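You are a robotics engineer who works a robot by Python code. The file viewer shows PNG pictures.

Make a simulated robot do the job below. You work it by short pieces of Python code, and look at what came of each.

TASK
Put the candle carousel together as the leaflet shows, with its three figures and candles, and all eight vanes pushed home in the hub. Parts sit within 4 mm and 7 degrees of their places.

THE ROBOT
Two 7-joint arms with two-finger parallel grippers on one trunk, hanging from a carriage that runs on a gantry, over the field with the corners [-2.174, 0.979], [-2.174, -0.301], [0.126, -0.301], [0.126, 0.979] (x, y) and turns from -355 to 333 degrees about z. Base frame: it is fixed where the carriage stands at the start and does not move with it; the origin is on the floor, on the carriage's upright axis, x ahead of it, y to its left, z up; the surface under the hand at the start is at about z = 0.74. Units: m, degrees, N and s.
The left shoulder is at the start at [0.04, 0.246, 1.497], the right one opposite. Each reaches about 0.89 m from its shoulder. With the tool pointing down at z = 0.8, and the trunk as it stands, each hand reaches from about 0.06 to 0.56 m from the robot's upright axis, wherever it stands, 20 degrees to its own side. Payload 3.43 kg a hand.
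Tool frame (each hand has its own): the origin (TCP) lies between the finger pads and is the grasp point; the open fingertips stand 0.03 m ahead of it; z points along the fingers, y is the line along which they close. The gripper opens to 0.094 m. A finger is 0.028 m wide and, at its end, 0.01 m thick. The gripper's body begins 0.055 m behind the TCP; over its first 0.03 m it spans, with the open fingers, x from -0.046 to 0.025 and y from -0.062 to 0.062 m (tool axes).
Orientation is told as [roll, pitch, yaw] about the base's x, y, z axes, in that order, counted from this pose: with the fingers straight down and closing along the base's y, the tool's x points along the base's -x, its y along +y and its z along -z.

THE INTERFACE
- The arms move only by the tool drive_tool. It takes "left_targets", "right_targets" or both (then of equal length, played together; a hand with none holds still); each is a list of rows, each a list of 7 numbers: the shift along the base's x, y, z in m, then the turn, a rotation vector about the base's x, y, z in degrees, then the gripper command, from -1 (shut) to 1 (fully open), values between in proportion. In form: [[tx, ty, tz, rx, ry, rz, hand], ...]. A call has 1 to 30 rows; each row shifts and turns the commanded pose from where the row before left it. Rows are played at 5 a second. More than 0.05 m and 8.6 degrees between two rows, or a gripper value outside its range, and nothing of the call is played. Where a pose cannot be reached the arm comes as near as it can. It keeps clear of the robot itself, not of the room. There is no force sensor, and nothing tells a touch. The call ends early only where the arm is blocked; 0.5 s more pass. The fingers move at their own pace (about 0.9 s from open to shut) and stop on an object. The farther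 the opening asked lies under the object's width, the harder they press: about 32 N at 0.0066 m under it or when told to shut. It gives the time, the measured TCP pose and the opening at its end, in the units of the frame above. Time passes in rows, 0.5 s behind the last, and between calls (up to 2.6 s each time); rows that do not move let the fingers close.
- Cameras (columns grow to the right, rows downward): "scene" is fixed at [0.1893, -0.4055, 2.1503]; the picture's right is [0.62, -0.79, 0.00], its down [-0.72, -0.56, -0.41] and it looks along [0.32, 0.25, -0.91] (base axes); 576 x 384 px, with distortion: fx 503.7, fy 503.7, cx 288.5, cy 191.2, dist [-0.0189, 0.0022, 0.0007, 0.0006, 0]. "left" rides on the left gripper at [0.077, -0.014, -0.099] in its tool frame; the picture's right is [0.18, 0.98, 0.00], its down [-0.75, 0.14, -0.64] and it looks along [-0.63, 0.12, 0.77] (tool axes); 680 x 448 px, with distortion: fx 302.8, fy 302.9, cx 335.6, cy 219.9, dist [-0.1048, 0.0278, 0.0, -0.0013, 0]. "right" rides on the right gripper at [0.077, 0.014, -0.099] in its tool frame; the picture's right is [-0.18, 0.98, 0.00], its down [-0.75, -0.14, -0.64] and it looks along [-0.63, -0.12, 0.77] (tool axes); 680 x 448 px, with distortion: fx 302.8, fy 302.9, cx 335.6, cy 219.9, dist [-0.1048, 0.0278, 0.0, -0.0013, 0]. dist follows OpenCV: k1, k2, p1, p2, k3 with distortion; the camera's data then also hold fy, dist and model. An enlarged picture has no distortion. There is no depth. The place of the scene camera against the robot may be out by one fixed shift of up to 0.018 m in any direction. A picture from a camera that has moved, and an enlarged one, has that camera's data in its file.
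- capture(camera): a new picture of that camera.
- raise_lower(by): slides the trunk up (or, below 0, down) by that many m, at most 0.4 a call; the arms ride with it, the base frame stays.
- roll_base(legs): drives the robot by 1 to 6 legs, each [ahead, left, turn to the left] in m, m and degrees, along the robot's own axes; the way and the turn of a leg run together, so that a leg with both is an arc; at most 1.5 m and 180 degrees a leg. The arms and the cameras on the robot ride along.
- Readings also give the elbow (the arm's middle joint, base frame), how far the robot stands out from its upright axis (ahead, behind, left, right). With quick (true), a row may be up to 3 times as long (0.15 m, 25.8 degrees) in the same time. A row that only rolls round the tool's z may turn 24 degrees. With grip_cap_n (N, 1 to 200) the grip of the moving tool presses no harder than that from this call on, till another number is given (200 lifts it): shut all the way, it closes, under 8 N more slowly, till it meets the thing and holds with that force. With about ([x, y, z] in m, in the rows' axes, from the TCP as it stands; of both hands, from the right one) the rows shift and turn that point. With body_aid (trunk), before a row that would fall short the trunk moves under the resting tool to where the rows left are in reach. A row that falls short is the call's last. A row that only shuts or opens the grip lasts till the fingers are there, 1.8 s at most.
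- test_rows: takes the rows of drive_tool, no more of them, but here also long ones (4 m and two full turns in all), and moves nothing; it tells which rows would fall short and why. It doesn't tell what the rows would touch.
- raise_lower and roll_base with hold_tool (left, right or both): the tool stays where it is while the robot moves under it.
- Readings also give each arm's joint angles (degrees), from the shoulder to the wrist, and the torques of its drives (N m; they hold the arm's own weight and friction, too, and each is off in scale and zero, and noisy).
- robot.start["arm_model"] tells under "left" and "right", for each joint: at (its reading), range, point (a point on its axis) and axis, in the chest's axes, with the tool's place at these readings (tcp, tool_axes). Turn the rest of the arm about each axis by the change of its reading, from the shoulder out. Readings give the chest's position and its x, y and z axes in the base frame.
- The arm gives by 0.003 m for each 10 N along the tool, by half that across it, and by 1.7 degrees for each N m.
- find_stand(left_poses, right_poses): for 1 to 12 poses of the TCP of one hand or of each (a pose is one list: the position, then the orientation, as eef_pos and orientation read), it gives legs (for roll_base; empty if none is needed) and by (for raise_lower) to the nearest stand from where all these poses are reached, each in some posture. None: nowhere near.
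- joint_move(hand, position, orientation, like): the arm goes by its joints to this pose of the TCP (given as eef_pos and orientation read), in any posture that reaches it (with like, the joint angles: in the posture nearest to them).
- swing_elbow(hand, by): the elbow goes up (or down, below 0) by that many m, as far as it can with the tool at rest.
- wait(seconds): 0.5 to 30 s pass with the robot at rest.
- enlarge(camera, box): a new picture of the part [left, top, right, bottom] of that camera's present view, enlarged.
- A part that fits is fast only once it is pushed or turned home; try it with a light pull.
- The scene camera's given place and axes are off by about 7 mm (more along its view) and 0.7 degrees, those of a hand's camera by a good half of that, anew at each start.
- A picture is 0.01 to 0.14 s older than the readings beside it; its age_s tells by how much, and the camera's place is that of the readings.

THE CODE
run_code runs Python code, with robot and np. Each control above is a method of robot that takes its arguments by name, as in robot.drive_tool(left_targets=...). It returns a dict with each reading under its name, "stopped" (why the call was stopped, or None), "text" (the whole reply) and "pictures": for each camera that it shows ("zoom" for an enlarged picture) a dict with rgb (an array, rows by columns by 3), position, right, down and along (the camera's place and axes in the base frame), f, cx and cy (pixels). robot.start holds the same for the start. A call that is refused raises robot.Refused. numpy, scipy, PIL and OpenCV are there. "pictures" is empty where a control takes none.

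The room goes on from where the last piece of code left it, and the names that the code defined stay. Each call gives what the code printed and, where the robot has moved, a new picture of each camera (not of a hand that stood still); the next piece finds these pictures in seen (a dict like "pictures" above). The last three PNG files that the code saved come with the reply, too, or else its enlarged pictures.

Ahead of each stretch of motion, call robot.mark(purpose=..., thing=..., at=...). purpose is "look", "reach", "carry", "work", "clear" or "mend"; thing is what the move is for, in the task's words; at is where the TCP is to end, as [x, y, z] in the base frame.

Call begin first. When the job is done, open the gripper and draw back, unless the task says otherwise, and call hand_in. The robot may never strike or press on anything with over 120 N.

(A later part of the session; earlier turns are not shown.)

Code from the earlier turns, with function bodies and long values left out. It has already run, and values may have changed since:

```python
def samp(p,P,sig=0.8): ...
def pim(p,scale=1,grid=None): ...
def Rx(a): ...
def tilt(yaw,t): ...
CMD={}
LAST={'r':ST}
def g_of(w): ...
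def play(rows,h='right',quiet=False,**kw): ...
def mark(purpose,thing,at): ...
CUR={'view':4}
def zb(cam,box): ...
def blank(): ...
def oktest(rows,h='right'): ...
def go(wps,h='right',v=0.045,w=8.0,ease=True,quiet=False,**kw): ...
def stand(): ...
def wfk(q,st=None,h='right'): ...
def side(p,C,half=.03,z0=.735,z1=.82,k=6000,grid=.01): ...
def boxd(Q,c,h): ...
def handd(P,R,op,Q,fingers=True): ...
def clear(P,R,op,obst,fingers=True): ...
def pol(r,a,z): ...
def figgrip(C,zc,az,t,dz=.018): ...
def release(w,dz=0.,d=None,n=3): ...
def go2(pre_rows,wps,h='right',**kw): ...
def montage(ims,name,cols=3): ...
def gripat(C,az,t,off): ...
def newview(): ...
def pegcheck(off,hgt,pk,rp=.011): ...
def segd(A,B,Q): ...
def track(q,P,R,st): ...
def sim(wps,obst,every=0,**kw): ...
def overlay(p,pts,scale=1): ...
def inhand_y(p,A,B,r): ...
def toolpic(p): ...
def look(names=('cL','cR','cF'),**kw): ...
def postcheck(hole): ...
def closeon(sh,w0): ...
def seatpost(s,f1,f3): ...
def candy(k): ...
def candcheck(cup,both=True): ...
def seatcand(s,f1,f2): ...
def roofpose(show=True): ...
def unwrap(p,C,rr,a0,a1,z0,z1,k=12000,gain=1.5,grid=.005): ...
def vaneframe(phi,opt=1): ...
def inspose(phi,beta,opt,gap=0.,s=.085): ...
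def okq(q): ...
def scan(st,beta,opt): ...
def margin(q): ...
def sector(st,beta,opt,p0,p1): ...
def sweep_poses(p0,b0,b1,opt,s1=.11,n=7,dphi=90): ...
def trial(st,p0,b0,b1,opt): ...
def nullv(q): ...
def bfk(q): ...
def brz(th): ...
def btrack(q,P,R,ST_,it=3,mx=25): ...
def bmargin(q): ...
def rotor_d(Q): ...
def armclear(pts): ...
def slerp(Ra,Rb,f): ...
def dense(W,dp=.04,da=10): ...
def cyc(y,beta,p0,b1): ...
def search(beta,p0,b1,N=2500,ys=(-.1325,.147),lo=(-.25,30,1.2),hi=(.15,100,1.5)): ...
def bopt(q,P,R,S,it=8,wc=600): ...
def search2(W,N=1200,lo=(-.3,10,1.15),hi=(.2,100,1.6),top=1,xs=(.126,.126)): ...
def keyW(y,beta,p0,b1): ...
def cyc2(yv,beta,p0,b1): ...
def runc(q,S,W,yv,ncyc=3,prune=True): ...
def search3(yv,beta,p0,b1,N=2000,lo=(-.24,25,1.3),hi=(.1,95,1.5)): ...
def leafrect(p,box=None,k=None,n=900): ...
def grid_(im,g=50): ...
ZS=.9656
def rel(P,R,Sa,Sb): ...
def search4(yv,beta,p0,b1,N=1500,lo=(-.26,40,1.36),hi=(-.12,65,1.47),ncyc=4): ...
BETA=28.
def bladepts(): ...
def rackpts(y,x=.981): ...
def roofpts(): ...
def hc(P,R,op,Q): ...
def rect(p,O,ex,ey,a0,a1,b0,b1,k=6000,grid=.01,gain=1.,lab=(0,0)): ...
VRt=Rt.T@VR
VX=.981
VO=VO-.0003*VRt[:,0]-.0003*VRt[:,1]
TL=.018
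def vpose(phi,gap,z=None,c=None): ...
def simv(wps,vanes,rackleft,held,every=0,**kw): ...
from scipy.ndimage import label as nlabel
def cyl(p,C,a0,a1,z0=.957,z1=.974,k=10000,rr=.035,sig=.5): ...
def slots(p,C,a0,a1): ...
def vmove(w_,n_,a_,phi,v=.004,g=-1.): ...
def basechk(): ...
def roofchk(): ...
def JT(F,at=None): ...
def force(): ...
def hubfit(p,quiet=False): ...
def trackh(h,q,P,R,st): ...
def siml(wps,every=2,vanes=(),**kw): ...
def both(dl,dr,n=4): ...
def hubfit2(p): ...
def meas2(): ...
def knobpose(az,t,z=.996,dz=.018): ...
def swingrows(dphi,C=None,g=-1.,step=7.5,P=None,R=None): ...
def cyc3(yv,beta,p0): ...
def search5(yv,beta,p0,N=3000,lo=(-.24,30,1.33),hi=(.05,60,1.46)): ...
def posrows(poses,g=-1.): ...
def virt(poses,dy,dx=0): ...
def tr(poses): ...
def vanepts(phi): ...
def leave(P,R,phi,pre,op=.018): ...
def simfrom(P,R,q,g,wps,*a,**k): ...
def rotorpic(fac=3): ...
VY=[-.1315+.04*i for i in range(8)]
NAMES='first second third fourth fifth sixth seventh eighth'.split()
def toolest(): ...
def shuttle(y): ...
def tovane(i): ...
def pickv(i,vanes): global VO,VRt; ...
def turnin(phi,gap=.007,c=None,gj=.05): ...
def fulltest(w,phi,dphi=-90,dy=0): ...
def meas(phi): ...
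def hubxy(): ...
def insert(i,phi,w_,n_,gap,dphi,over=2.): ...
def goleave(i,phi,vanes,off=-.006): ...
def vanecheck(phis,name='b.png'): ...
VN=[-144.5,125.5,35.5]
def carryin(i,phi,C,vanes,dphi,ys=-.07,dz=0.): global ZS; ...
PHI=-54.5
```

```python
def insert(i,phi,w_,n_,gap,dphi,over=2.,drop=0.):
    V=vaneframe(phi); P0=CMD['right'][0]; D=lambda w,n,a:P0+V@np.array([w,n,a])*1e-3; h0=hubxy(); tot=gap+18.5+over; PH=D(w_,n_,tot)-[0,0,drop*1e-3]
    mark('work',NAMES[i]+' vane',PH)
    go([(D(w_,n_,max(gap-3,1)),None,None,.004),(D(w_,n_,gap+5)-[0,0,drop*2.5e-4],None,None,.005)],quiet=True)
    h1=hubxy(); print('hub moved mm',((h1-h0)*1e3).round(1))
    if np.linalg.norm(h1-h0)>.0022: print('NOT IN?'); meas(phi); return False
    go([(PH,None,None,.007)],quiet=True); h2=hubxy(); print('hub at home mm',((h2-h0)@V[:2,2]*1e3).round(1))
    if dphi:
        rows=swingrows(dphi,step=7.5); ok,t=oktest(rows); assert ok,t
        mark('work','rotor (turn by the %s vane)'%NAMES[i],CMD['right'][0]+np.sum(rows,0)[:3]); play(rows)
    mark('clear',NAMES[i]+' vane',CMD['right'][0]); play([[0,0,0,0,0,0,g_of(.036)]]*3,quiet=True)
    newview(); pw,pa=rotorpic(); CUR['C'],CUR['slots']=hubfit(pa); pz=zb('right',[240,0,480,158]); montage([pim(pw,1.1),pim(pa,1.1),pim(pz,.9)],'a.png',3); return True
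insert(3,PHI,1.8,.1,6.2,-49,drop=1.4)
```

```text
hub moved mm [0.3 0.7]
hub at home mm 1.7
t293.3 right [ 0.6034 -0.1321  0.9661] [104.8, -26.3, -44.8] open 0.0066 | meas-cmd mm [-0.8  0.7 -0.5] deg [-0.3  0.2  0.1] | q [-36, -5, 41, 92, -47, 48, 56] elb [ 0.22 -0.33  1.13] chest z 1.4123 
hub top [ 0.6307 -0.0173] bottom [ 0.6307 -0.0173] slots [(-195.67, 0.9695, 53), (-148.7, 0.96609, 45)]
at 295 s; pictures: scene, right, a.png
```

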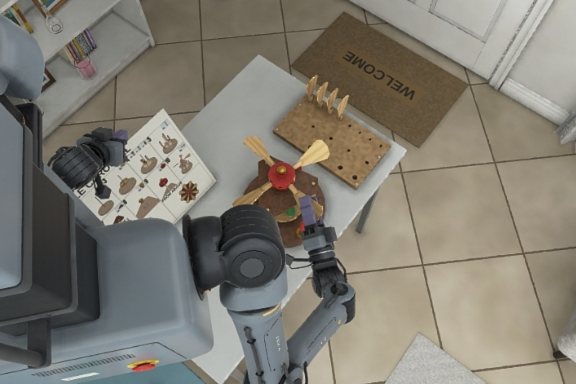

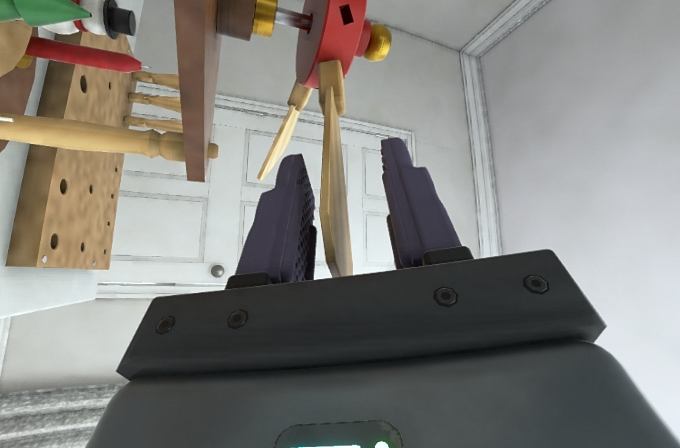

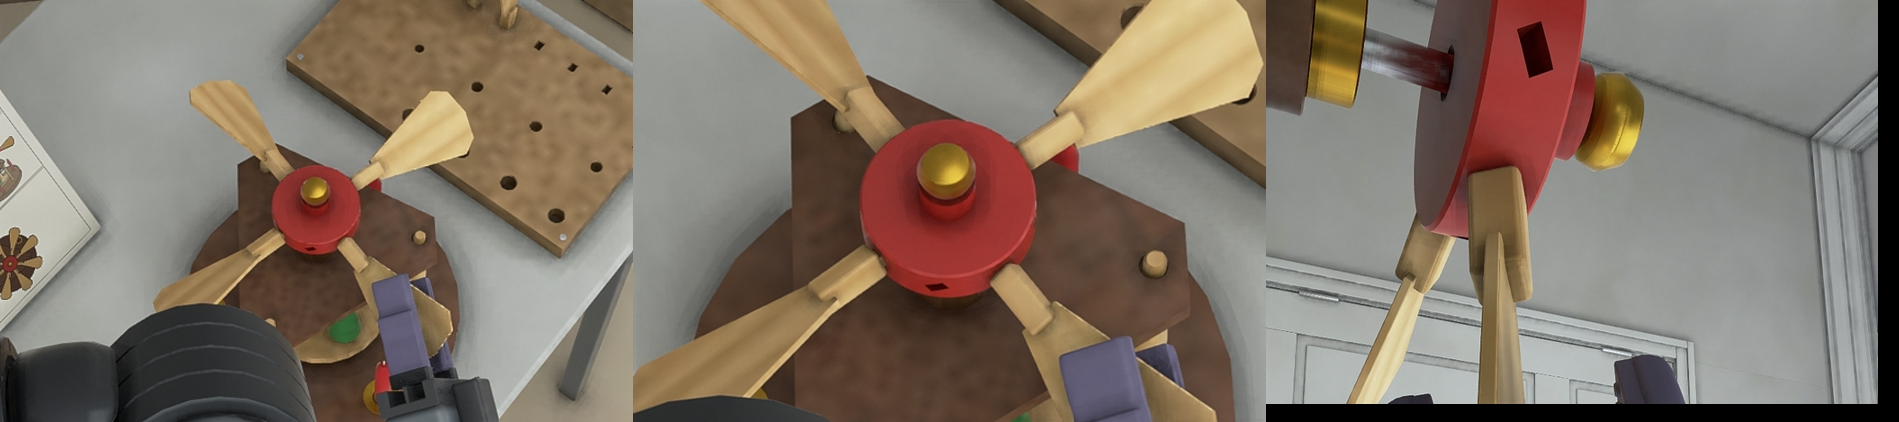

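```python
def leave(P,R,phi,pre,op=.018):
    V=vaneframe(phi); w_,n_,a_=V.T; Rg=tilt(0,BETA)
    E1=P-.030*a_+.034*w_-.001*n_; E2=E1-.008*a_+.04*w_+[0,0,.025]; M=.62*E2+.38*pre; M[1]-=.012; M[2]=1.07
    return [(E1,R,g_of(.036),.03),(E2,slerp(R,Rg,.14),g_of(.036)),(M,slerp(R,Rg,.6),g_of(.026)),(pre+[-.06,-.005,.05],slerp(R,Rg,.95),g_of(op)),(pre,Rg,g_of(op))]
VN=[-103.7,-13.7,76.3,166.3]
pre=np.array([.961,LAST['r']['robot x, y, heading'][1]-.006,.932]); wl=leave(*CMD['right'],-103.7,pre)
simv(wl,VN,range(4,8),False,every=2); blank()
```

```text
0 [-36, -4, 42, 92, -48, 49, 57] [ 0.22 -0.33  1.13]
2 [-38, -3, 49, 99, -47, 41, 65] [ 0.22 -0.35  1.13]
4 [-39, -2, 53, 112, -45, 19, 74] [ 0.22 -0.36  1.14]
6 [-37, 6, 53, 119, -45, -4, 81] [ 0.27 -0.38  1.14]
8 [-34, 18, 51, 121, -49, -25, 90] [ 0.34 -0.4   1.14]
10 [-22, 32, 38, 110, -51, -43, 95] [ 0.44 -0.39  1.15]
12 [-2, 41, 18, 89, -51, -56, 94] [ 0.53 -0.33  1.16]
14 [16, 43, 1, 64, -40, -54, 82] [ 0.58 -0.27  1.18]
16 rows; end q [20, 43, -2, 59, -37, -52, 79] margins [27, 6, 94, 23, 32, 58, 77] arm 88 {'roof': ('fing', 41, 0), 'hub': ('tip', 54, 0), 'v-103': ('fing', 11, 0), 'v-13': ('cam', 24, 13)}
every row is in reach
at 295 s; pictures: scene, z.png
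```

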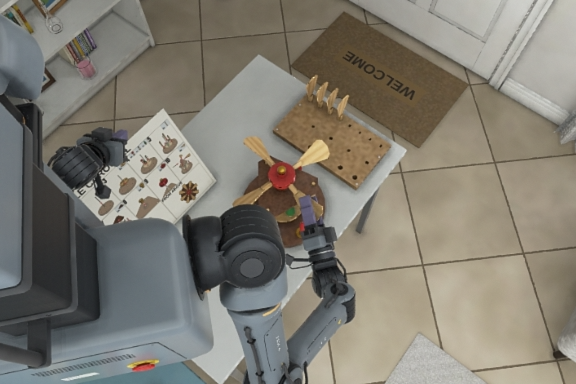

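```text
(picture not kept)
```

```python
def leave(P,R,phi,pre,op=.018):
    V=vaneframe(phi); w_,n_,a_=V.T; Rg=tilt(0,BETA)
    E1=P-.030*a_+.034*w_-.001*n_; E2=E1-.008*a_+.04*w_+[0,0,.025]; M=.62*E2+.38*pre; M[1]-=.015; M[2]=1.075
    return [(E1,R,g_of(.036),.03),(E2,slerp(R,Rg,.14),g_of(.036)),(M,slerp(R,Rg,.6),g_of(.026)),(pre+[-.055,-.005,.065],slerp(R,Rg,.95),g_of(op)),(pre,Rg,g_of(op))]
def goleave(i,phi,vanes,off=-.006):
    pre=np.array([.972,LAST['r']['robot x, y, heading'][1]+off,.932]); wl=leave(*CMD['right'],phi,pre)
    ok,best=simv(wl,vanes,range(i,8),False); assert ok and min(v[1] for v in best.values())>=8
    mark('reach',NAMES[i]+' vane',(VX,VY[i],.847)); go(wl)
def pickv(i,vanes):
    global VO,VRt
    Rg=tilt(0,BETA); G=np.array([VX,VY[i],.847]); w=[(G+[-.006,0,.06],Rg,g_of(.016),.025),(G,Rg,g_of(.016),.03)]
    ok,best=simv(w,vanes,range(i,8),False); assert ok and best['rack'][1]>=4
    q=np.array(LAST['r']['right_joint angles']); st=stand()
    for P,R in dense([CMD['right'],(G,Rg)],.02): q=track(q,P,R,st)
    assert armclear(wfk(q,st)[2][None])[0]>.018
    go(w,quiet=True); play([[0,0,0,0,0,0,-1.]]*2); Pt,Rt=toolest()
    VO=(np.array([VX,VY[i],.7618])-Pt)@Rt; VO[1]=-.0002; a=Rt.T@np.array([0,0,-1.]); a[1]=0; a/=np.linalg.norm(a); VRt=np.c_[[-a[2],0,a[0]],[0,1.,0],a]
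    print('VO',VO,VRt[:,0],VRt[:,2]); assert .005<LAST['r']['right_opening']<.008
    mark('carry',NAMES[i]+' vane',G+[0,0,.03]); go([(G+[0,0,.03],Rg,None,.016)])
    newview(); pb=zb('right',[272,0,385,75])
    montage([rect(toolpic(pb),VO+TL*VRt[:,2]-.004*VRt[:,0],-VRt[:,2],VRt[:,1],-.02,.04,-.012,.012,k=12000,grid=.004)],'a.png')
goleave(4,-103.7,VN); C,s=vanecheck(VN)
tovane(4); pickv(4,VN)
```

```text
16 rows; end q [23, 44, -5, 55, -37, -50, 80] margins [27, 6, 93, 24, 30, 60, 73] arm 91 {'roof': ('fing', 41, 0), 'hub': ('tip', 54, 0), 'v-103': ('fing', 11, 0), 'v-13': ('cam', 40, 13)}
every row is in reach
t299.2 right [ 0.9722 -0.0684  0.9323] [-0.1, -28.0, -0.1] open 0.0186 | meas-cmd mm [0.2 1.6 0.3] deg [-0.1  0.  -0.1] | q [22, 43, -4, 55, -37, -51, 79] elb [ 0.6  -0.25  1.19] chest z 1.4124 
hub top [ 0.6307 -0.0173] bottom [ 0.6307 -0.0173] slots [(-195.74, 0.9692, 52), (-148.69, 0.96604, 45)]
arm over rotor mm 87
t300.6 right [0.9717 0.0287 0.9322] [-0.1, -28.0, -0.1] open 0.0186 | meas-cmd mm [ 0.5 -0.4  0.2] deg [-0. -0. -0.] | q [22, 43, -4, 55, -37, -51, 79] elb [ 0.59 -0.15  1.19] chest z 1.4127 
stand [0.1247, 0.0284, 50.2]
5 rows; end q [34, 36, -15, 26, -21, -35, 65] margins [89, 46, 99, 18, 49, 65, 94] arm 31 {'rack': ('tip', 8, 1)}
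every row is in reach
t303.8 right [0.9798 0.0276 0.8479] [0.4, -27.8, -0.3] open 0.0064 | meas-cmd mm [-1.2 -0.9  0.9] deg [ 0.4  0.2 -0.1] | q [34, 36, -13, 26, -22, -35, 64] elb [ 0.61 -0.08  1.2 ] chest z 1.4127 
VO [ 0.0391 -0.0002  0.0766] [-0.8848  0.      0.466 ] [0.466  0.     0.8848]
t305.1 right [0.9808 0.0269 0.8768] [-0.1, -27.8, -0.1] open 0.0064 | meas-cmd mm [-0.2 -1.6 -0.2] deg [-0.1  0.2 -0.1] | q [29, 40, -11, 39, -26, -42, 69] elb [ 0.6  -0.11  1.19] chest z 1.4127
at 305 s; pictures: scene, right, left, b.png, c.png, a.png
```

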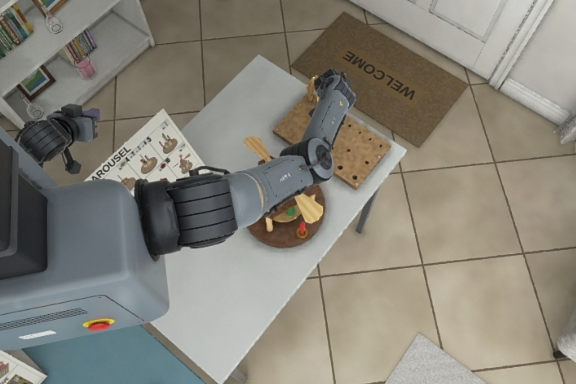

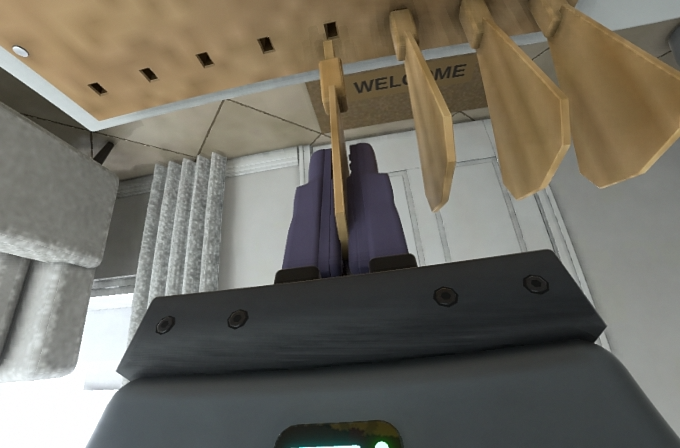

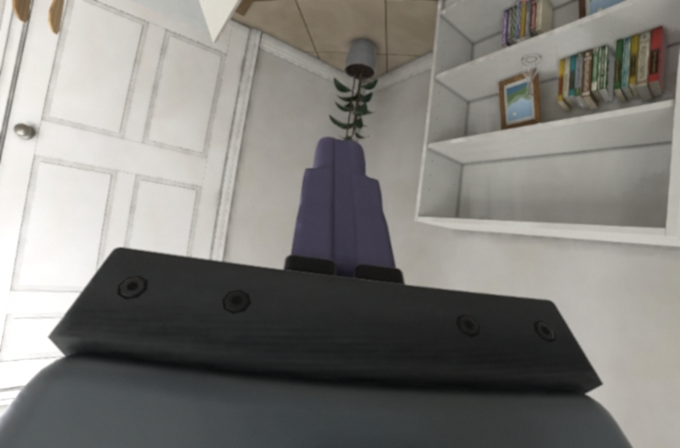

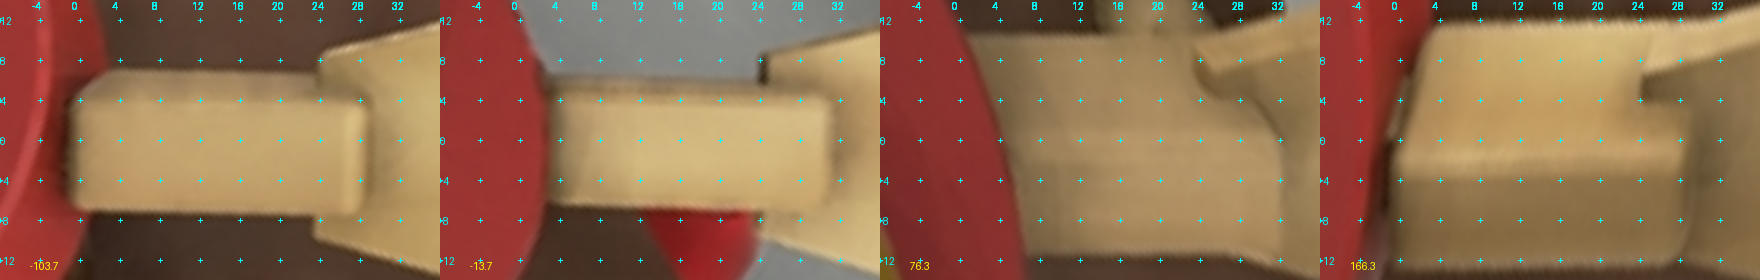

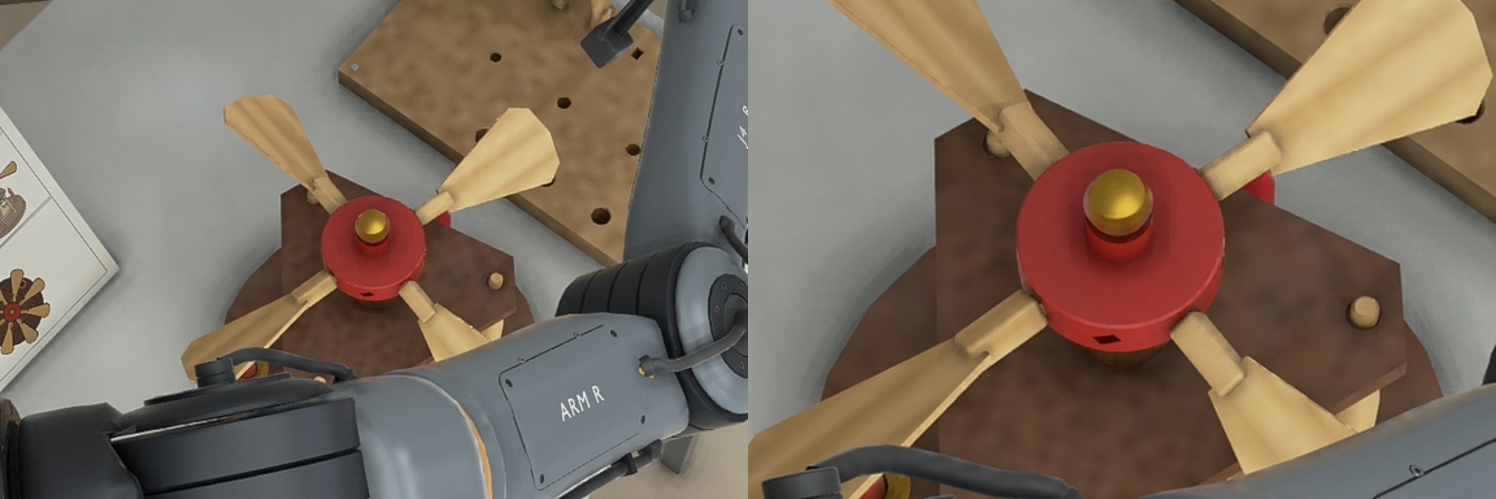

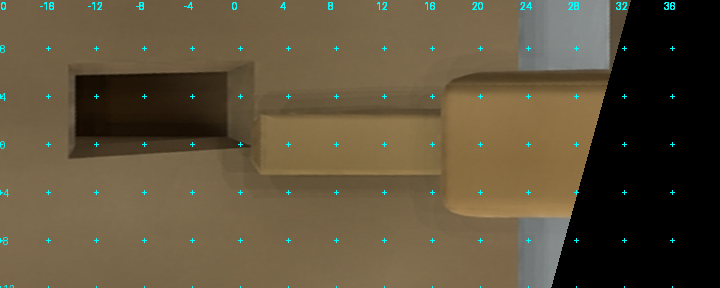

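```python
PHI=-58.7; carryin(4,PHI,np.array([.6307,-.0173]),VN,-92,ys=-.06,dz=.0004)
```

```text
arm over rotor mm 49
t306.5 right [ 0.9807 -0.065   0.8772] [-0.1, -27.8, -0.2] open 0.0064 | meas-cmd mm [ 0.4 -0.1 -0.7] deg [-0.  0. -0.] | q [29, 40, -10, 39, -26, -42, 70] elb [ 0.6  -0.2   1.19] chest z 1.4131 
stand [0.1284, -0.0591, 50.2]
17 rows; end q [-10, 54, -19, 48, -51, 95, 57] margins [53, 51, 99, 29, 17, 14, 94] arm 60 {'roof': ('fing', 45, 16), 'hub': ('VANE', 11, 16), 'v-103': ('VANE', 23, 16), 'v-13': ('VANE', 22, 16), 'v76': ('VANE', 52, 16), 'v166': ('VANE', 52, 16)}
every row is in reach
ok
t310.8 right [ 0.7063 -0.1412  0.966 ] [105.2, -26.3, 0.2] open 0.0064 | meas-cmd mm [0.7 1.4 0.4] deg [ 0.1 -0.   0.3] | q [-10, 54, -19, 48, -50, 94, 57] elb [ 0.54 -0.36  1.2 ] chest z 1.4131 
hub top [ 0.6307 -0.0173] bottom [ 0.6307 -0.0173] slots [(-195.81, 0.96934, 54), (-148.63, 0.96603, 45)]
at 311 s; pictures: scene, right, left, a.png
```

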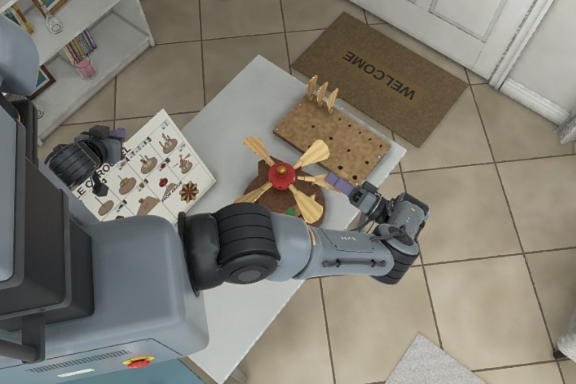

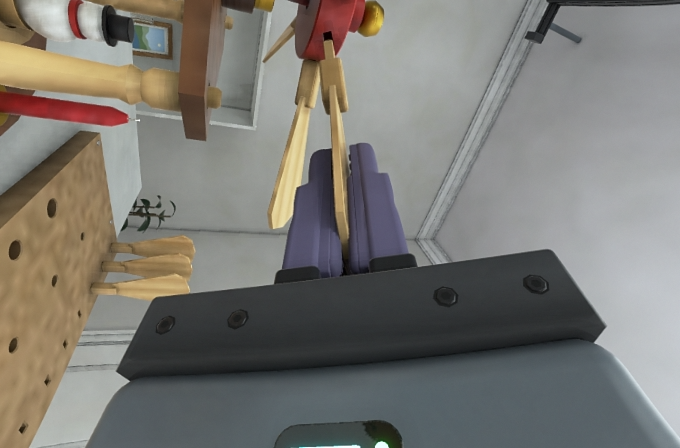

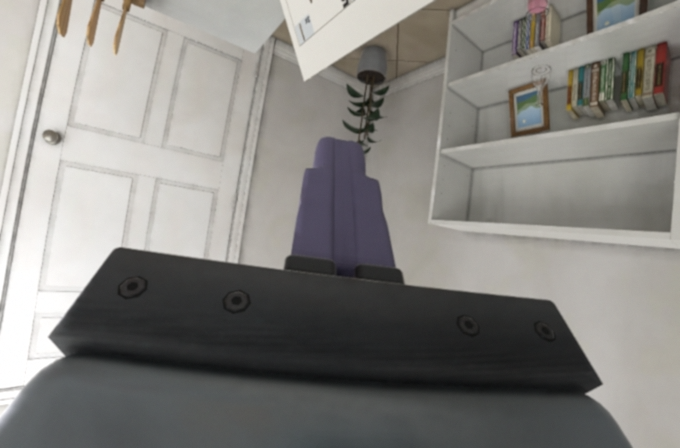

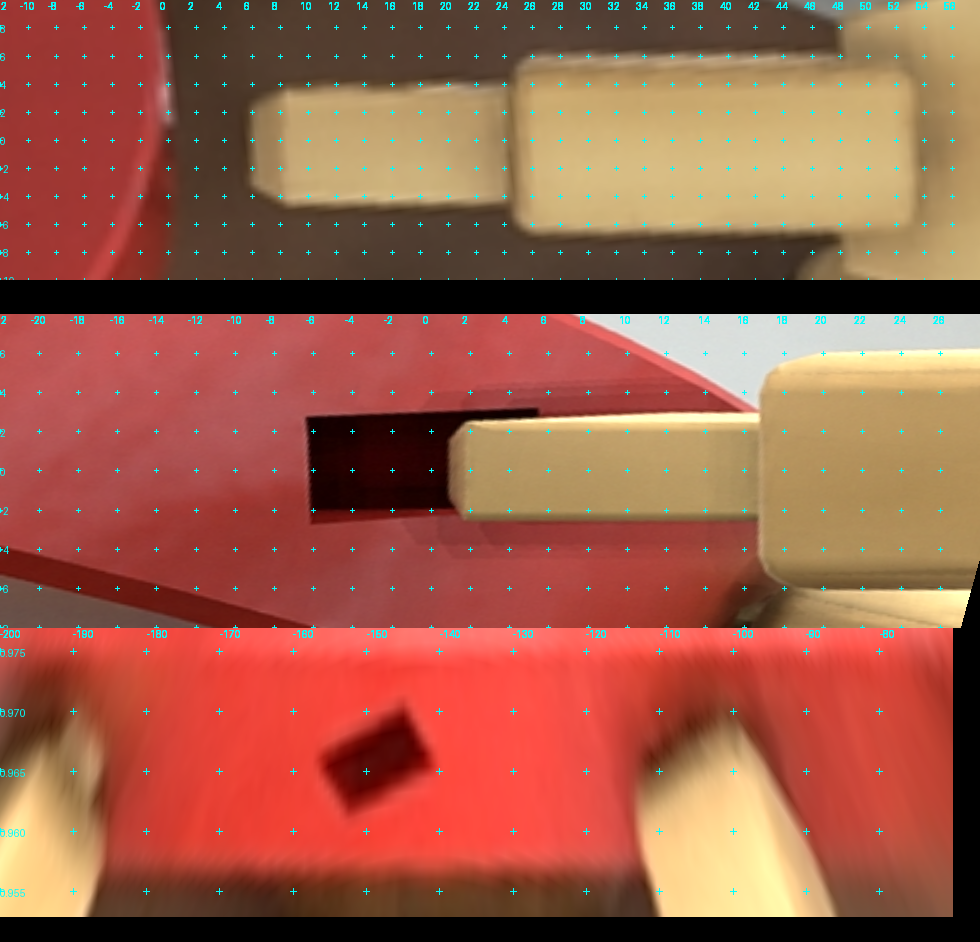

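```python
insert(4,PHI,.65,-.1,5.9,-88.5)
```

```text
hub moved mm [-0.8  1.2]
hub at home mm 2.1
t318.1 right [ 0.532  -0.0813  0.9648] [105.0, -26.2, -88.6] open 0.0064 | meas-cmd mm [ 1.6  1.3 -1. ] deg [ 0.1  0.1 -0.1] | q [-39, -6, -13, 94, 63, 42, 86] elb [ 0.19 -0.3   1.13] chest z 1.4128 
hub top [ 0.6304 -0.0168] bottom [ 0.6301 -0.017 ] slots [(-195.04, 0.96831, 59)]
at 319 s; pictures: scene, right, a.png
```

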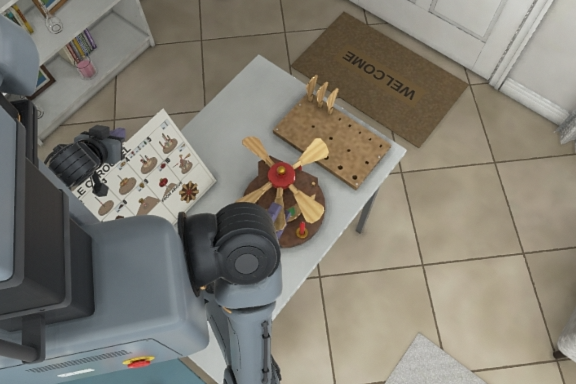

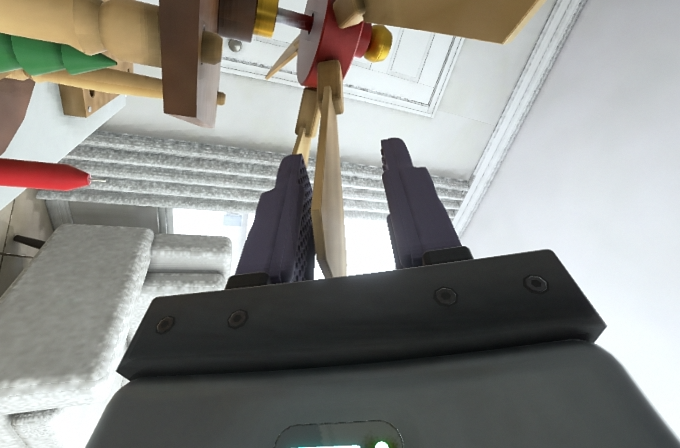

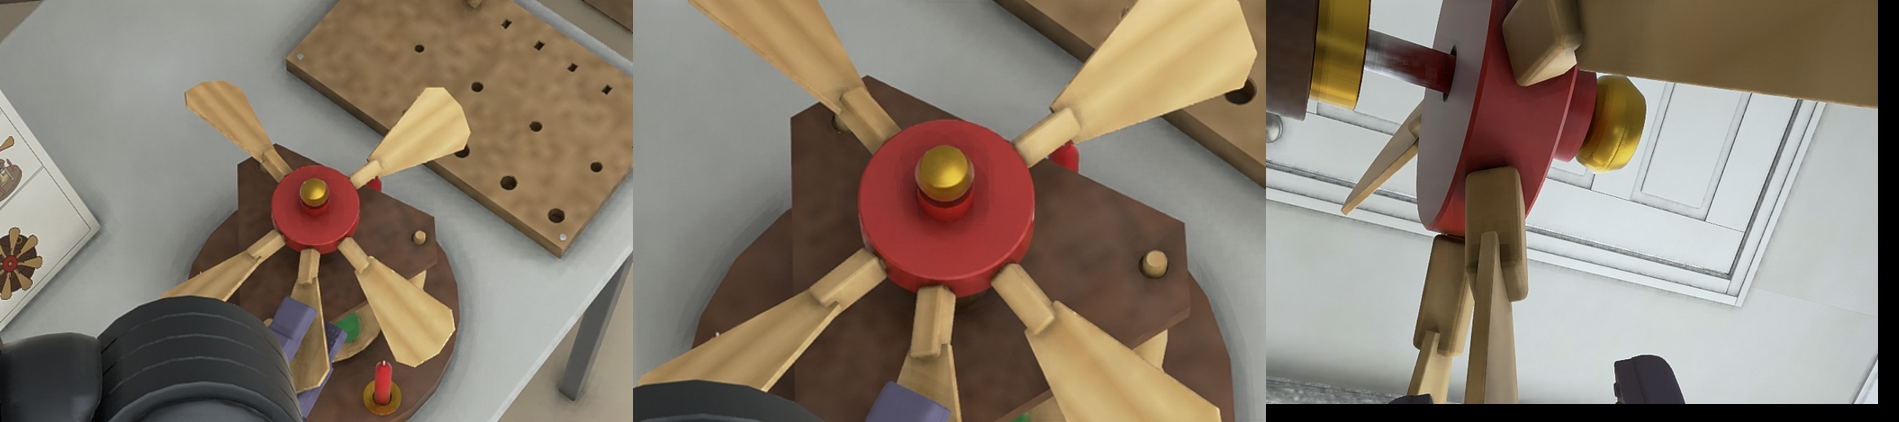

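```python
def shankang(p,C,phis):
    out=[]
    for ph in phis:
        res=[]
        for r_ in(.047,.050,.053):
            t=np.linspace(-.016,.016,161); e=np.array([np.cos(np.radians(ph)),np.sin(np.radians(ph)),0]); tt=np.array([-e[1],e[0],0])
            I=samp(p,np.array([C[0],C[1],ZS-.001])+r_*e+t[:,None]*tt,.6); wood=np.clip((np.minimum(I[:,1]-I[:,2],I[:,0]-I[:,1])-14)/12,0,1)*np.clip((I[:,1]-70)/20,0,1)
            L,n=nlabel(wood>.5); k=L[80]
            if k: m=t[L==k]; res.append((np.degrees((m[0]+m[-1])/2/r_),(m[-1]-m[0])*1e3))
        out.append((round(ph+np.median([a[0] for a in res]),1),round(np.median([a[1] for a in res]),1)) if res else None)
    return out
print('before (true -103.65 mod 90):',shankang(CUR['pa'],(.6307,-.0173),[-103.7,-13.7,76.3,166.3]))
pw,pa=rotorpic(); VN=[-102.2,-12.2,77.8,167.8,-147.2]; print('now',shankang(pa,CUR['C'],VN))
goleave(5,-147.2,VN); C,s=vanecheck(VN); pw,pa=rotorpic(); print('after leaving',shankang(pa,C,VN))
tovane(5); pickv(5,VN)
```

```text
before (true -103.65 mod 90): [(np.float64(-103.9), np.float64(14.4)), (np.float64(-14.5), np.float64(13.4)), (np.float64(75.8), np.float64(16.0)), (np.float64(166.2), np.float64(16.4))]
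now [(np.float64(-102.7), np.float64(14.4)), (np.float64(-12.5), np.float64(13.4)), (np.float64(77.1), np.float64(16.0)), (np.float64(167.9), np.float64(16.2)), (np.float64(-147.2), np.float64(15.2))]
18 rows; end q [27, 51, -22, 53, -42, -42, 95] margins [6, 5, 99, 7, 21, 62, 45] arm 93 {'roof': ('fing', 34, 0), 'hub': ('tip', 55, 0), 'v-102': ('tip', 26, 0), 'v-12': ('cam', 38, 15), 'v167': ('fing', 48, 0), 'v-147': ('fing', 10, 2)}
every row is in reach
t323.5 right [ 0.9725 -0.0632  0.9323] [0.1, -28.3, 0.0] open 0.0177 | meas-cmd mm [0.5 2.2 0.3] deg [ 0.1 -0.3  0. ] | q [24, 46, -11, 54, -39, -47, 85] elb [ 0.61 -0.24  1.21] chest z 1.4129 
hub top [ 0.6304 -0.0168] bottom [ 0.6301 -0.017 ] slots [(-195.1, 0.96771, 55)]
after leaving [(np.float64(-102.8), np.float64(14.4)), (np.float64(-12.7), np.float64(13.2)), (np.float64(77.2), np.float64(16.0)), (np.float64(168.0), np.float64(16.4)), (np.float64(-147.2), np.float64(15.2))]
arm over rotor mm 90
t325.3 right [0.9681 0.0717 0.9312] [0.1, -28.3, 0.0] open 0.0177 | meas-cmd mm [ 0.1  0.1 -0.3] deg [ 0. -0. -0.] | q [24, 46, -11, 54, -39, -47, 85] elb [ 0.6  -0.11  1.21] chest z 1.4117 
stand [0.1203, 0.074, 50.0]
5 rows; end q [37, 37, -20, 22, -23, -32, 68] margins [91, 47, 99, 14, 46, 69, 88] arm 38 {'rack': ('tip', 8, 1)}
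every row is in reach
t327.8 right [0.9817 0.0679 0.8466] [0.4, -28.0, -0.1] open 0.0066 | meas-cmd mm [ 0.7 -0.6 -0.4] deg [ 0.4 -0.   0.1] | q [38, 37, -19, 21, -23, -31, 67] elb [ 0.61 -0.03  1.21] chest z 1.411 
VO [ 0.0398 -0.0002  0.0751] [-0.8827  0.      0.4699] [0.4699 0.     0.8827]
t329.0 right [0.9819 0.0683 0.8787] [0.3, -28.0, -0.1] open 0.0066 | meas-cmd mm [ 0.9 -0.2  1.7] deg [ 0.3 -0.   0. ] | q [31, 41, -17, 36, -29, -38, 74] elb [ 0.6  -0.07  1.2 ] chest z 1.411
at 329 s; pictures: scene, right, left, b.png, c.png, a.png
```

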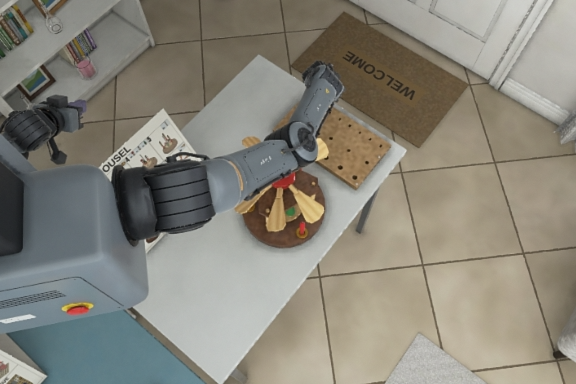

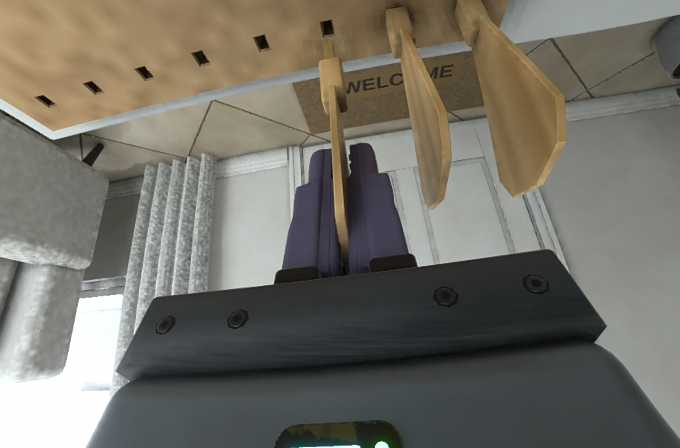

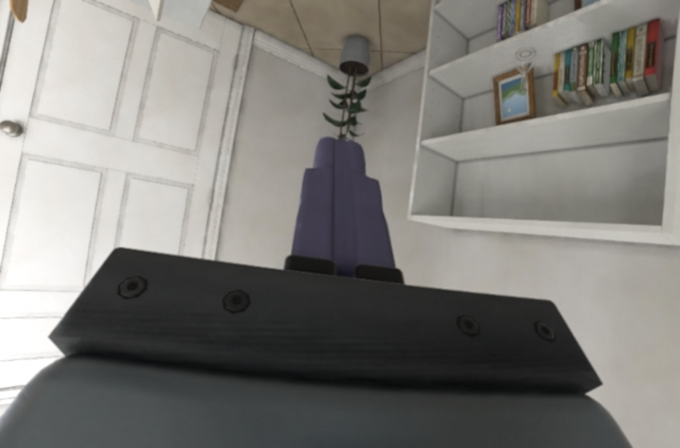

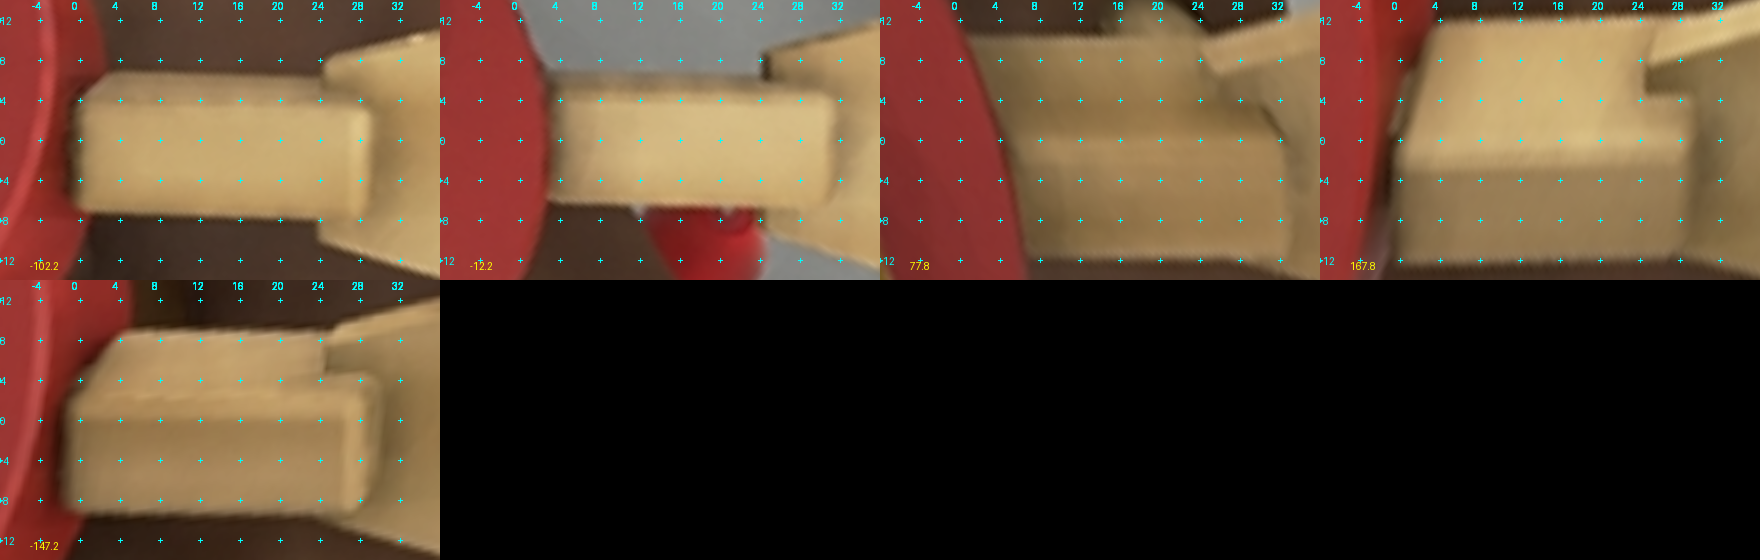

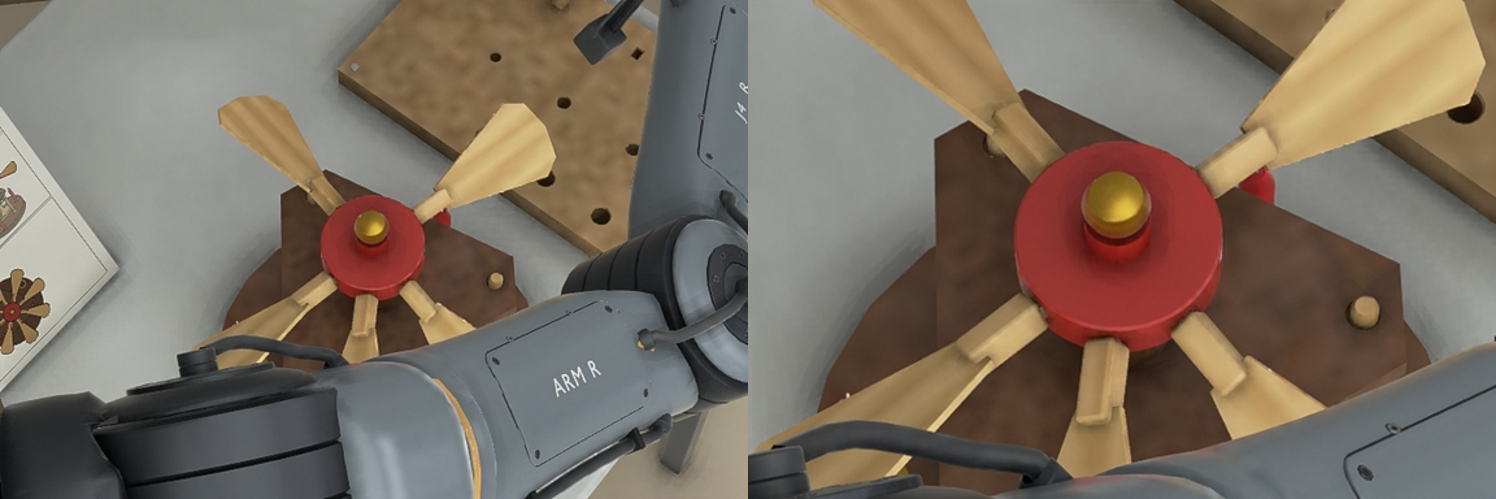

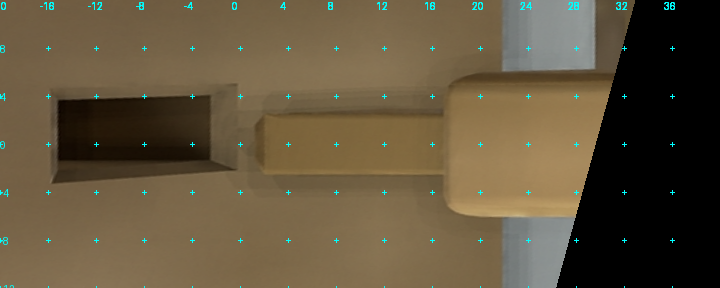

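```python
PHI=-57.2; carryin(5,PHI,np.array([.6303,-.0169]),VN,-92,ys=-.06,dz=.0003)
```

```text
arm over rotor mm 50
t330.7 right [ 0.9872 -0.0646  0.8773] [0.4, -28.0, 0.0] open 0.0066 | meas-cmd mm [ 1.2 -0.2  0.2] deg [ 0.1  0.  -0.1] | q [31, 41, -17, 36, -28, -38, 74] elb [ 0.61 -0.2   1.21] chest z 1.4119 
stand [0.1255, -0.0618, 50.1]
17 rows; end q [-12, 54, -17, 50, -43, 94, 65] margins [49, 54, 99, 33, 29, 16, 87] arm 64 {'roof': ('fing', 44, 16), 'hub': ('VANE', 10, 16), 'v-102': ('VANE', 22, 16), 'v-12': ('VANE', 22, 16), 'v77': ('VANE', 52, 16), 'v167': ('VANE', 52, 16), 'v-147': ('VANE', 40, 16)}
every row is in reach
ok
t334.4 right [ 0.7096 -0.1389  0.9675] [104.9, -26.3, 1.4] open 0.0066 | meas-cmd mm [ 1.  -0.   1.5] deg [-0.2 -0.1  0.1] | q [-12, 54, -17, 50, -43, 93, 64] elb [ 0.54 -0.37  1.2 ] chest z 1.4115 
hub top [ 0.6304 -0.0169] bottom [ 0.6301 -0.017 ] slots [(-195.23, 0.96759, 54)]
at 334 s; pictures: scene, right, left, a.png
```

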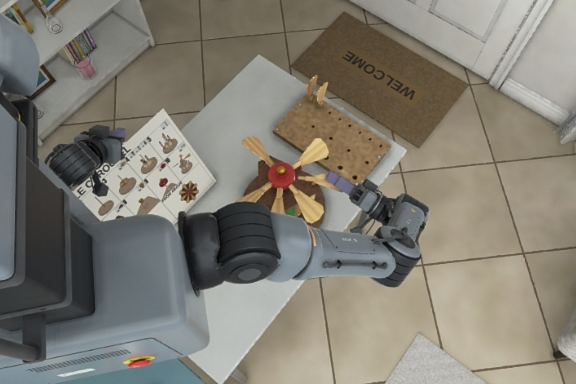

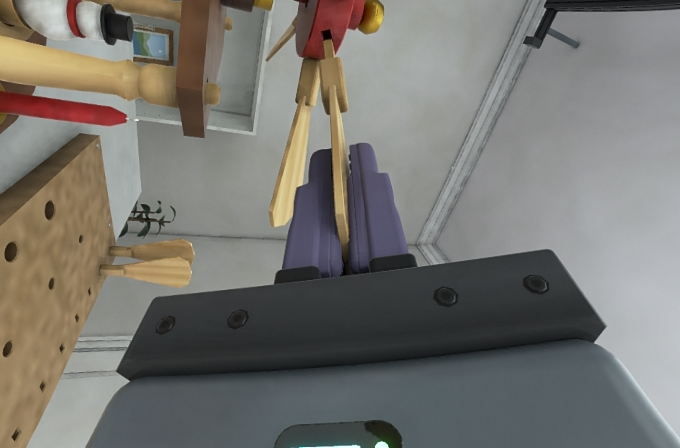

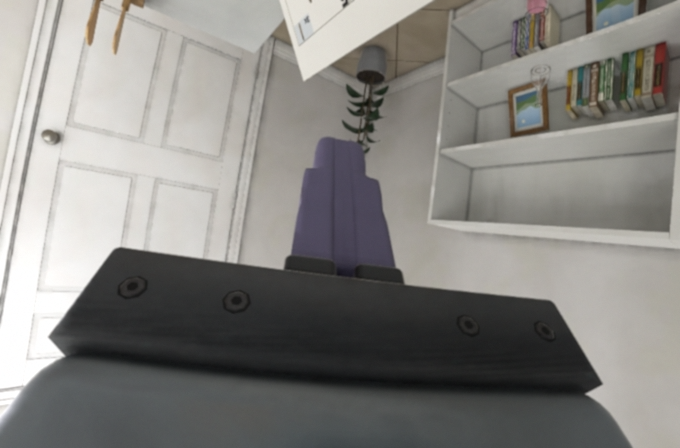

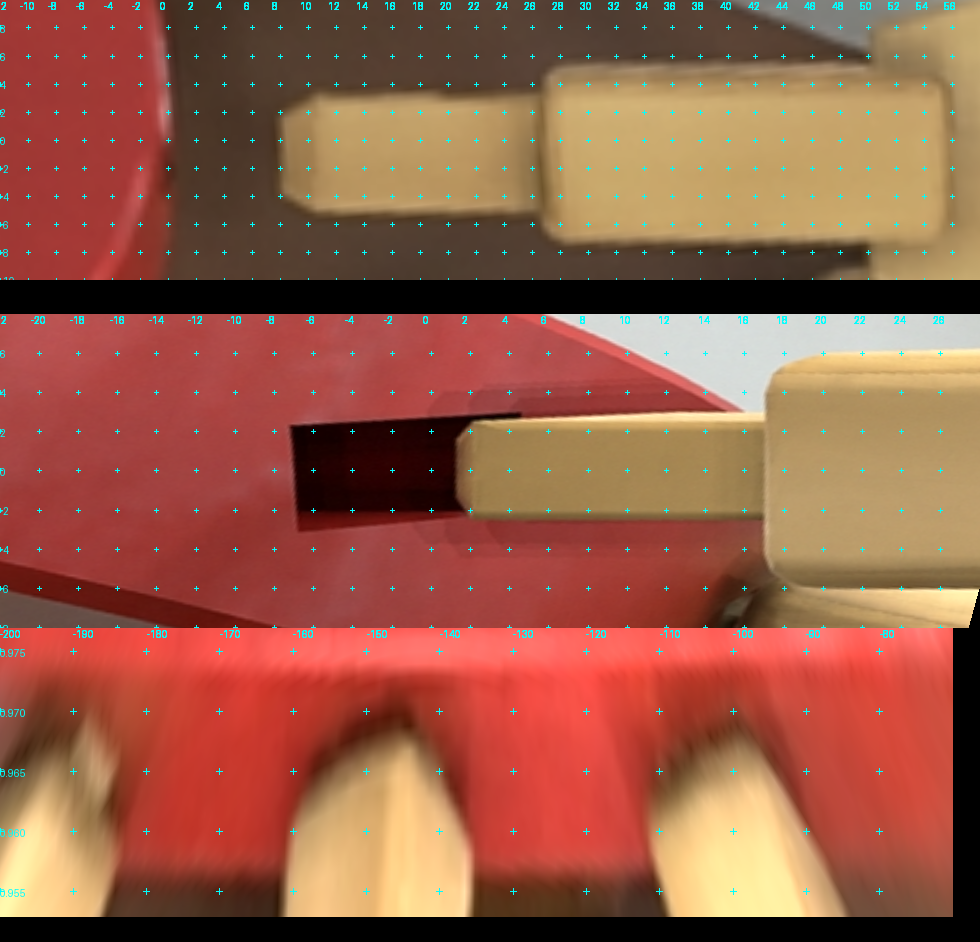

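```python
insert(5,PHI,1.2,-.6,7.9,-90)
```

```text
hub moved mm [-0.4  0.3]
hub at home mm 1.9
t341.2 right [ 0.5344 -0.0805  0.9661] [105.1, -26.4, -88.8] open 0.0066 | meas-cmd mm [0.2 1.3 0. ] deg [-0.2  0.1 -0.1] | q [-39, -8, -9, 95, 58, 44, 83] elb [ 0.18 -0.3   1.13] chest z 1.4115 
hub top [ 0.6302 -0.0168] bottom [ 0.6298 -0.017 ] slots [(-193.7, 0.96684, 63)]
at 342 s; pictures: scene, right, a.png
```

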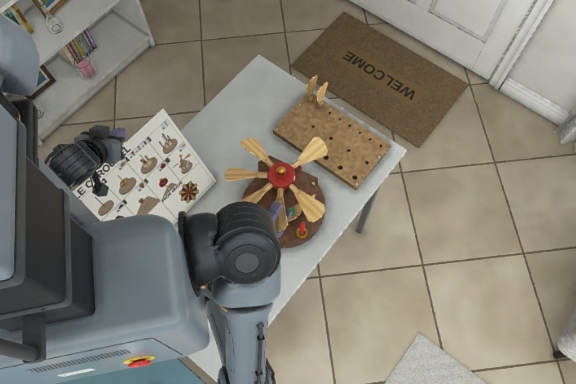

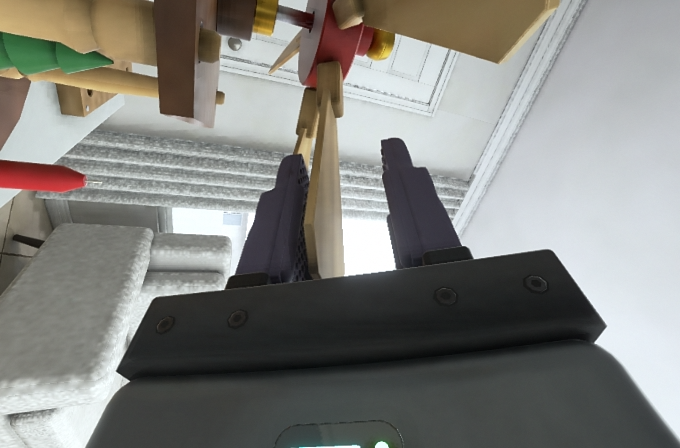

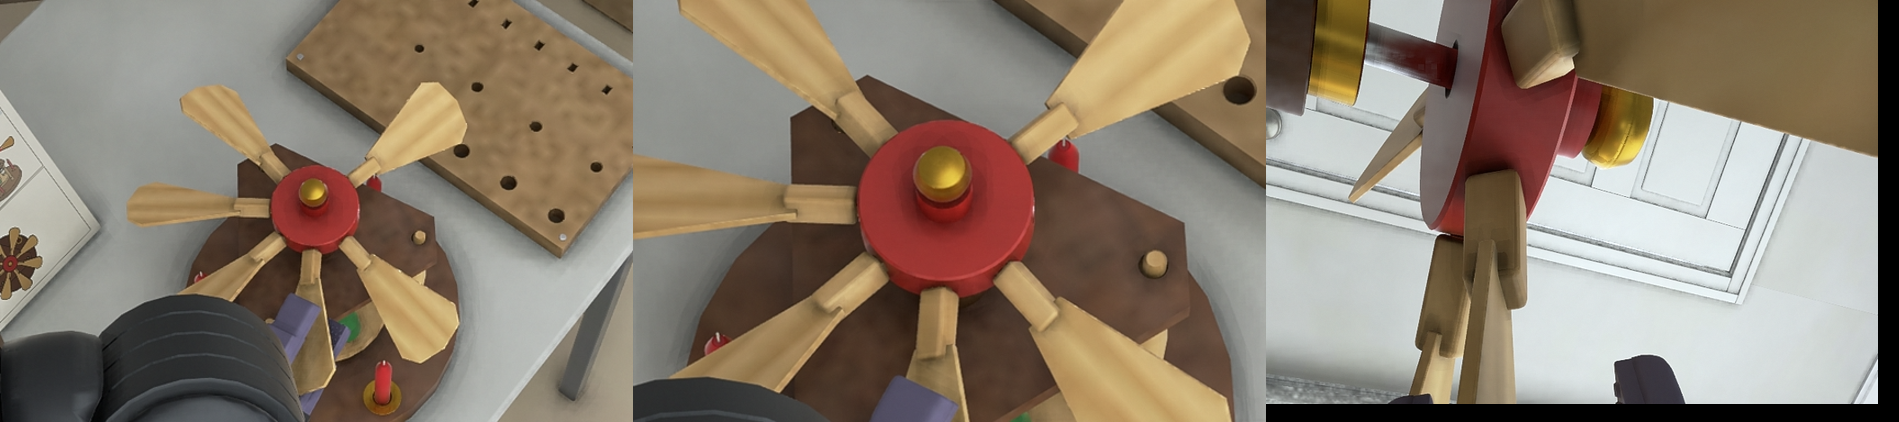

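```python
def leave(P,R,phi,pre,op=.018):
    V=vaneframe(phi); w_,n_,a_=V.T; Rg=tilt(0,BETA)
    E1=P-.030*a_+.034*w_-DN*n_; E2=E1-.008*a_+.04*w_+[0,0,.022]; M=.62*E2+.38*pre; M[1]-=.015; M[2]=1.075
    return [(E1,R,g_of(.038),.03),(E2,slerp(R,Rg,.14),g_of(.038)),(M,slerp(R,Rg,.6),g_of(.026)),(pre+[-.055,-.005,.065],slerp(R,Rg,.95),g_of(op)),(pre,Rg,g_of(op))]
DN=.0045
pw,pa=rotorpic(); VN=[-100.5,-10.5,79.5,169.5,-145.5,124.5]; print('now',shankang(pa,CUR['C'],VN))
goleave(6,-147,VN); C,s=vanecheck(VN); pw,pa=rotorpic(); print('after leaving',shankang(pa,C,VN))
tovane(6); pickv(6,VN)
```

```text
now [(np.float64(-100.5), np.float64(14.8)), (np.float64(-10.3), np.float64(13.2)), (np.float64(79.4), np.float64(15.8)), (np.float64(170.5), np.float64(16.2)), (np.float64(-145.2), np.float64(15.0)), (np.float64(125.3), np.float64(17.0))]
18 rows; end q [25, 50, -18, 55, -42, -43, 93] margins [6, 2, 99, 7, 26, 62, 51] arm 89 {'roof': ('fing', 33, 0), 'hub': ('tip', 52, 0), 'v-100': ('tip', 25, 1), 'v-10': ('cam', 38, 15), 'v169': ('body', 42, 0), 'v-145': ('fing', 10, 0)}
every row is in reach
t346.5 right [ 0.9723 -0.068   0.9319] [0.0, -28.0, 0.1] open 0.0187 | meas-cmd mm [ 0.3  0.1 -0.1] deg [ 0.  -0.   0.1] | q [23, 46, -8, 55, -39, -48, 84] elb [ 0.6  -0.25  1.2 ] chest z 1.4112 
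hub top [ 0.6302 -0.0168] bottom [ 0.6298 -0.017 ] slots [(-193.86, 0.96629, 60)]
after leaving [(np.float64(-100.6), np.float64(14.6)), (np.float64(-10.3), np.float64(13.0)), (np.float64(79.3), np.float64(15.8)), (np.float64(170.6), np.float64(16.4)), (np.float64(-145.2), np.float64(15.0)), (np.float64(125.3), np.float64(16.8))]
arm over rotor mm 88
t348.2 right [0.9684 0.1086 0.9313] [0.1, -28.0, 0.0] open 0.0187 | meas-cmd mm [-0.5  0.1 -0.1] deg [ 0.   0.  -0.1] | q [23, 46, -8, 55, -39, -48, 84] elb [ 0.6  -0.07  1.2 ] chest z 1.4112 
stand [0.1248, 0.117, 50.5]
5 rows; end q [35, 38, -18, 26, -23, -33, 69] margins [89, 48, 99, 18, 46, 68, 89] arm 43 {'rack': ('tip', 8, 1)}
every row is in reach
t350.7 right [0.9822 0.1086 0.8454] [0.2, -28.0, 0.0] open 0.0066 | meas-cmd mm [ 1.2  0.1 -1.6] deg [0.2 0.  0.1] | q [35, 37, -17, 24, -23, -33, 67] elb [0.61 0.01 1.2 ] chest z 1.4112 
VO [ 0.0404 -0.0002  0.074 ] [-0.8829  0.      0.4696] [0.4696 0.     0.8829]
t352.2 right [0.9822 0.1091 0.8769] [0.1, -28.0, 0.0] open 0.0066 | meas-cmd mm [ 1.2  0.6 -0.1] deg [ 0.1 -0.   0. ] | q [30, 41, -14, 38, -28, -39, 73] elb [ 0.61 -0.03  1.2 ] chest z 1.4112
at 352 s; pictures: scene, right, left, b.png, c.png, a.png
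```

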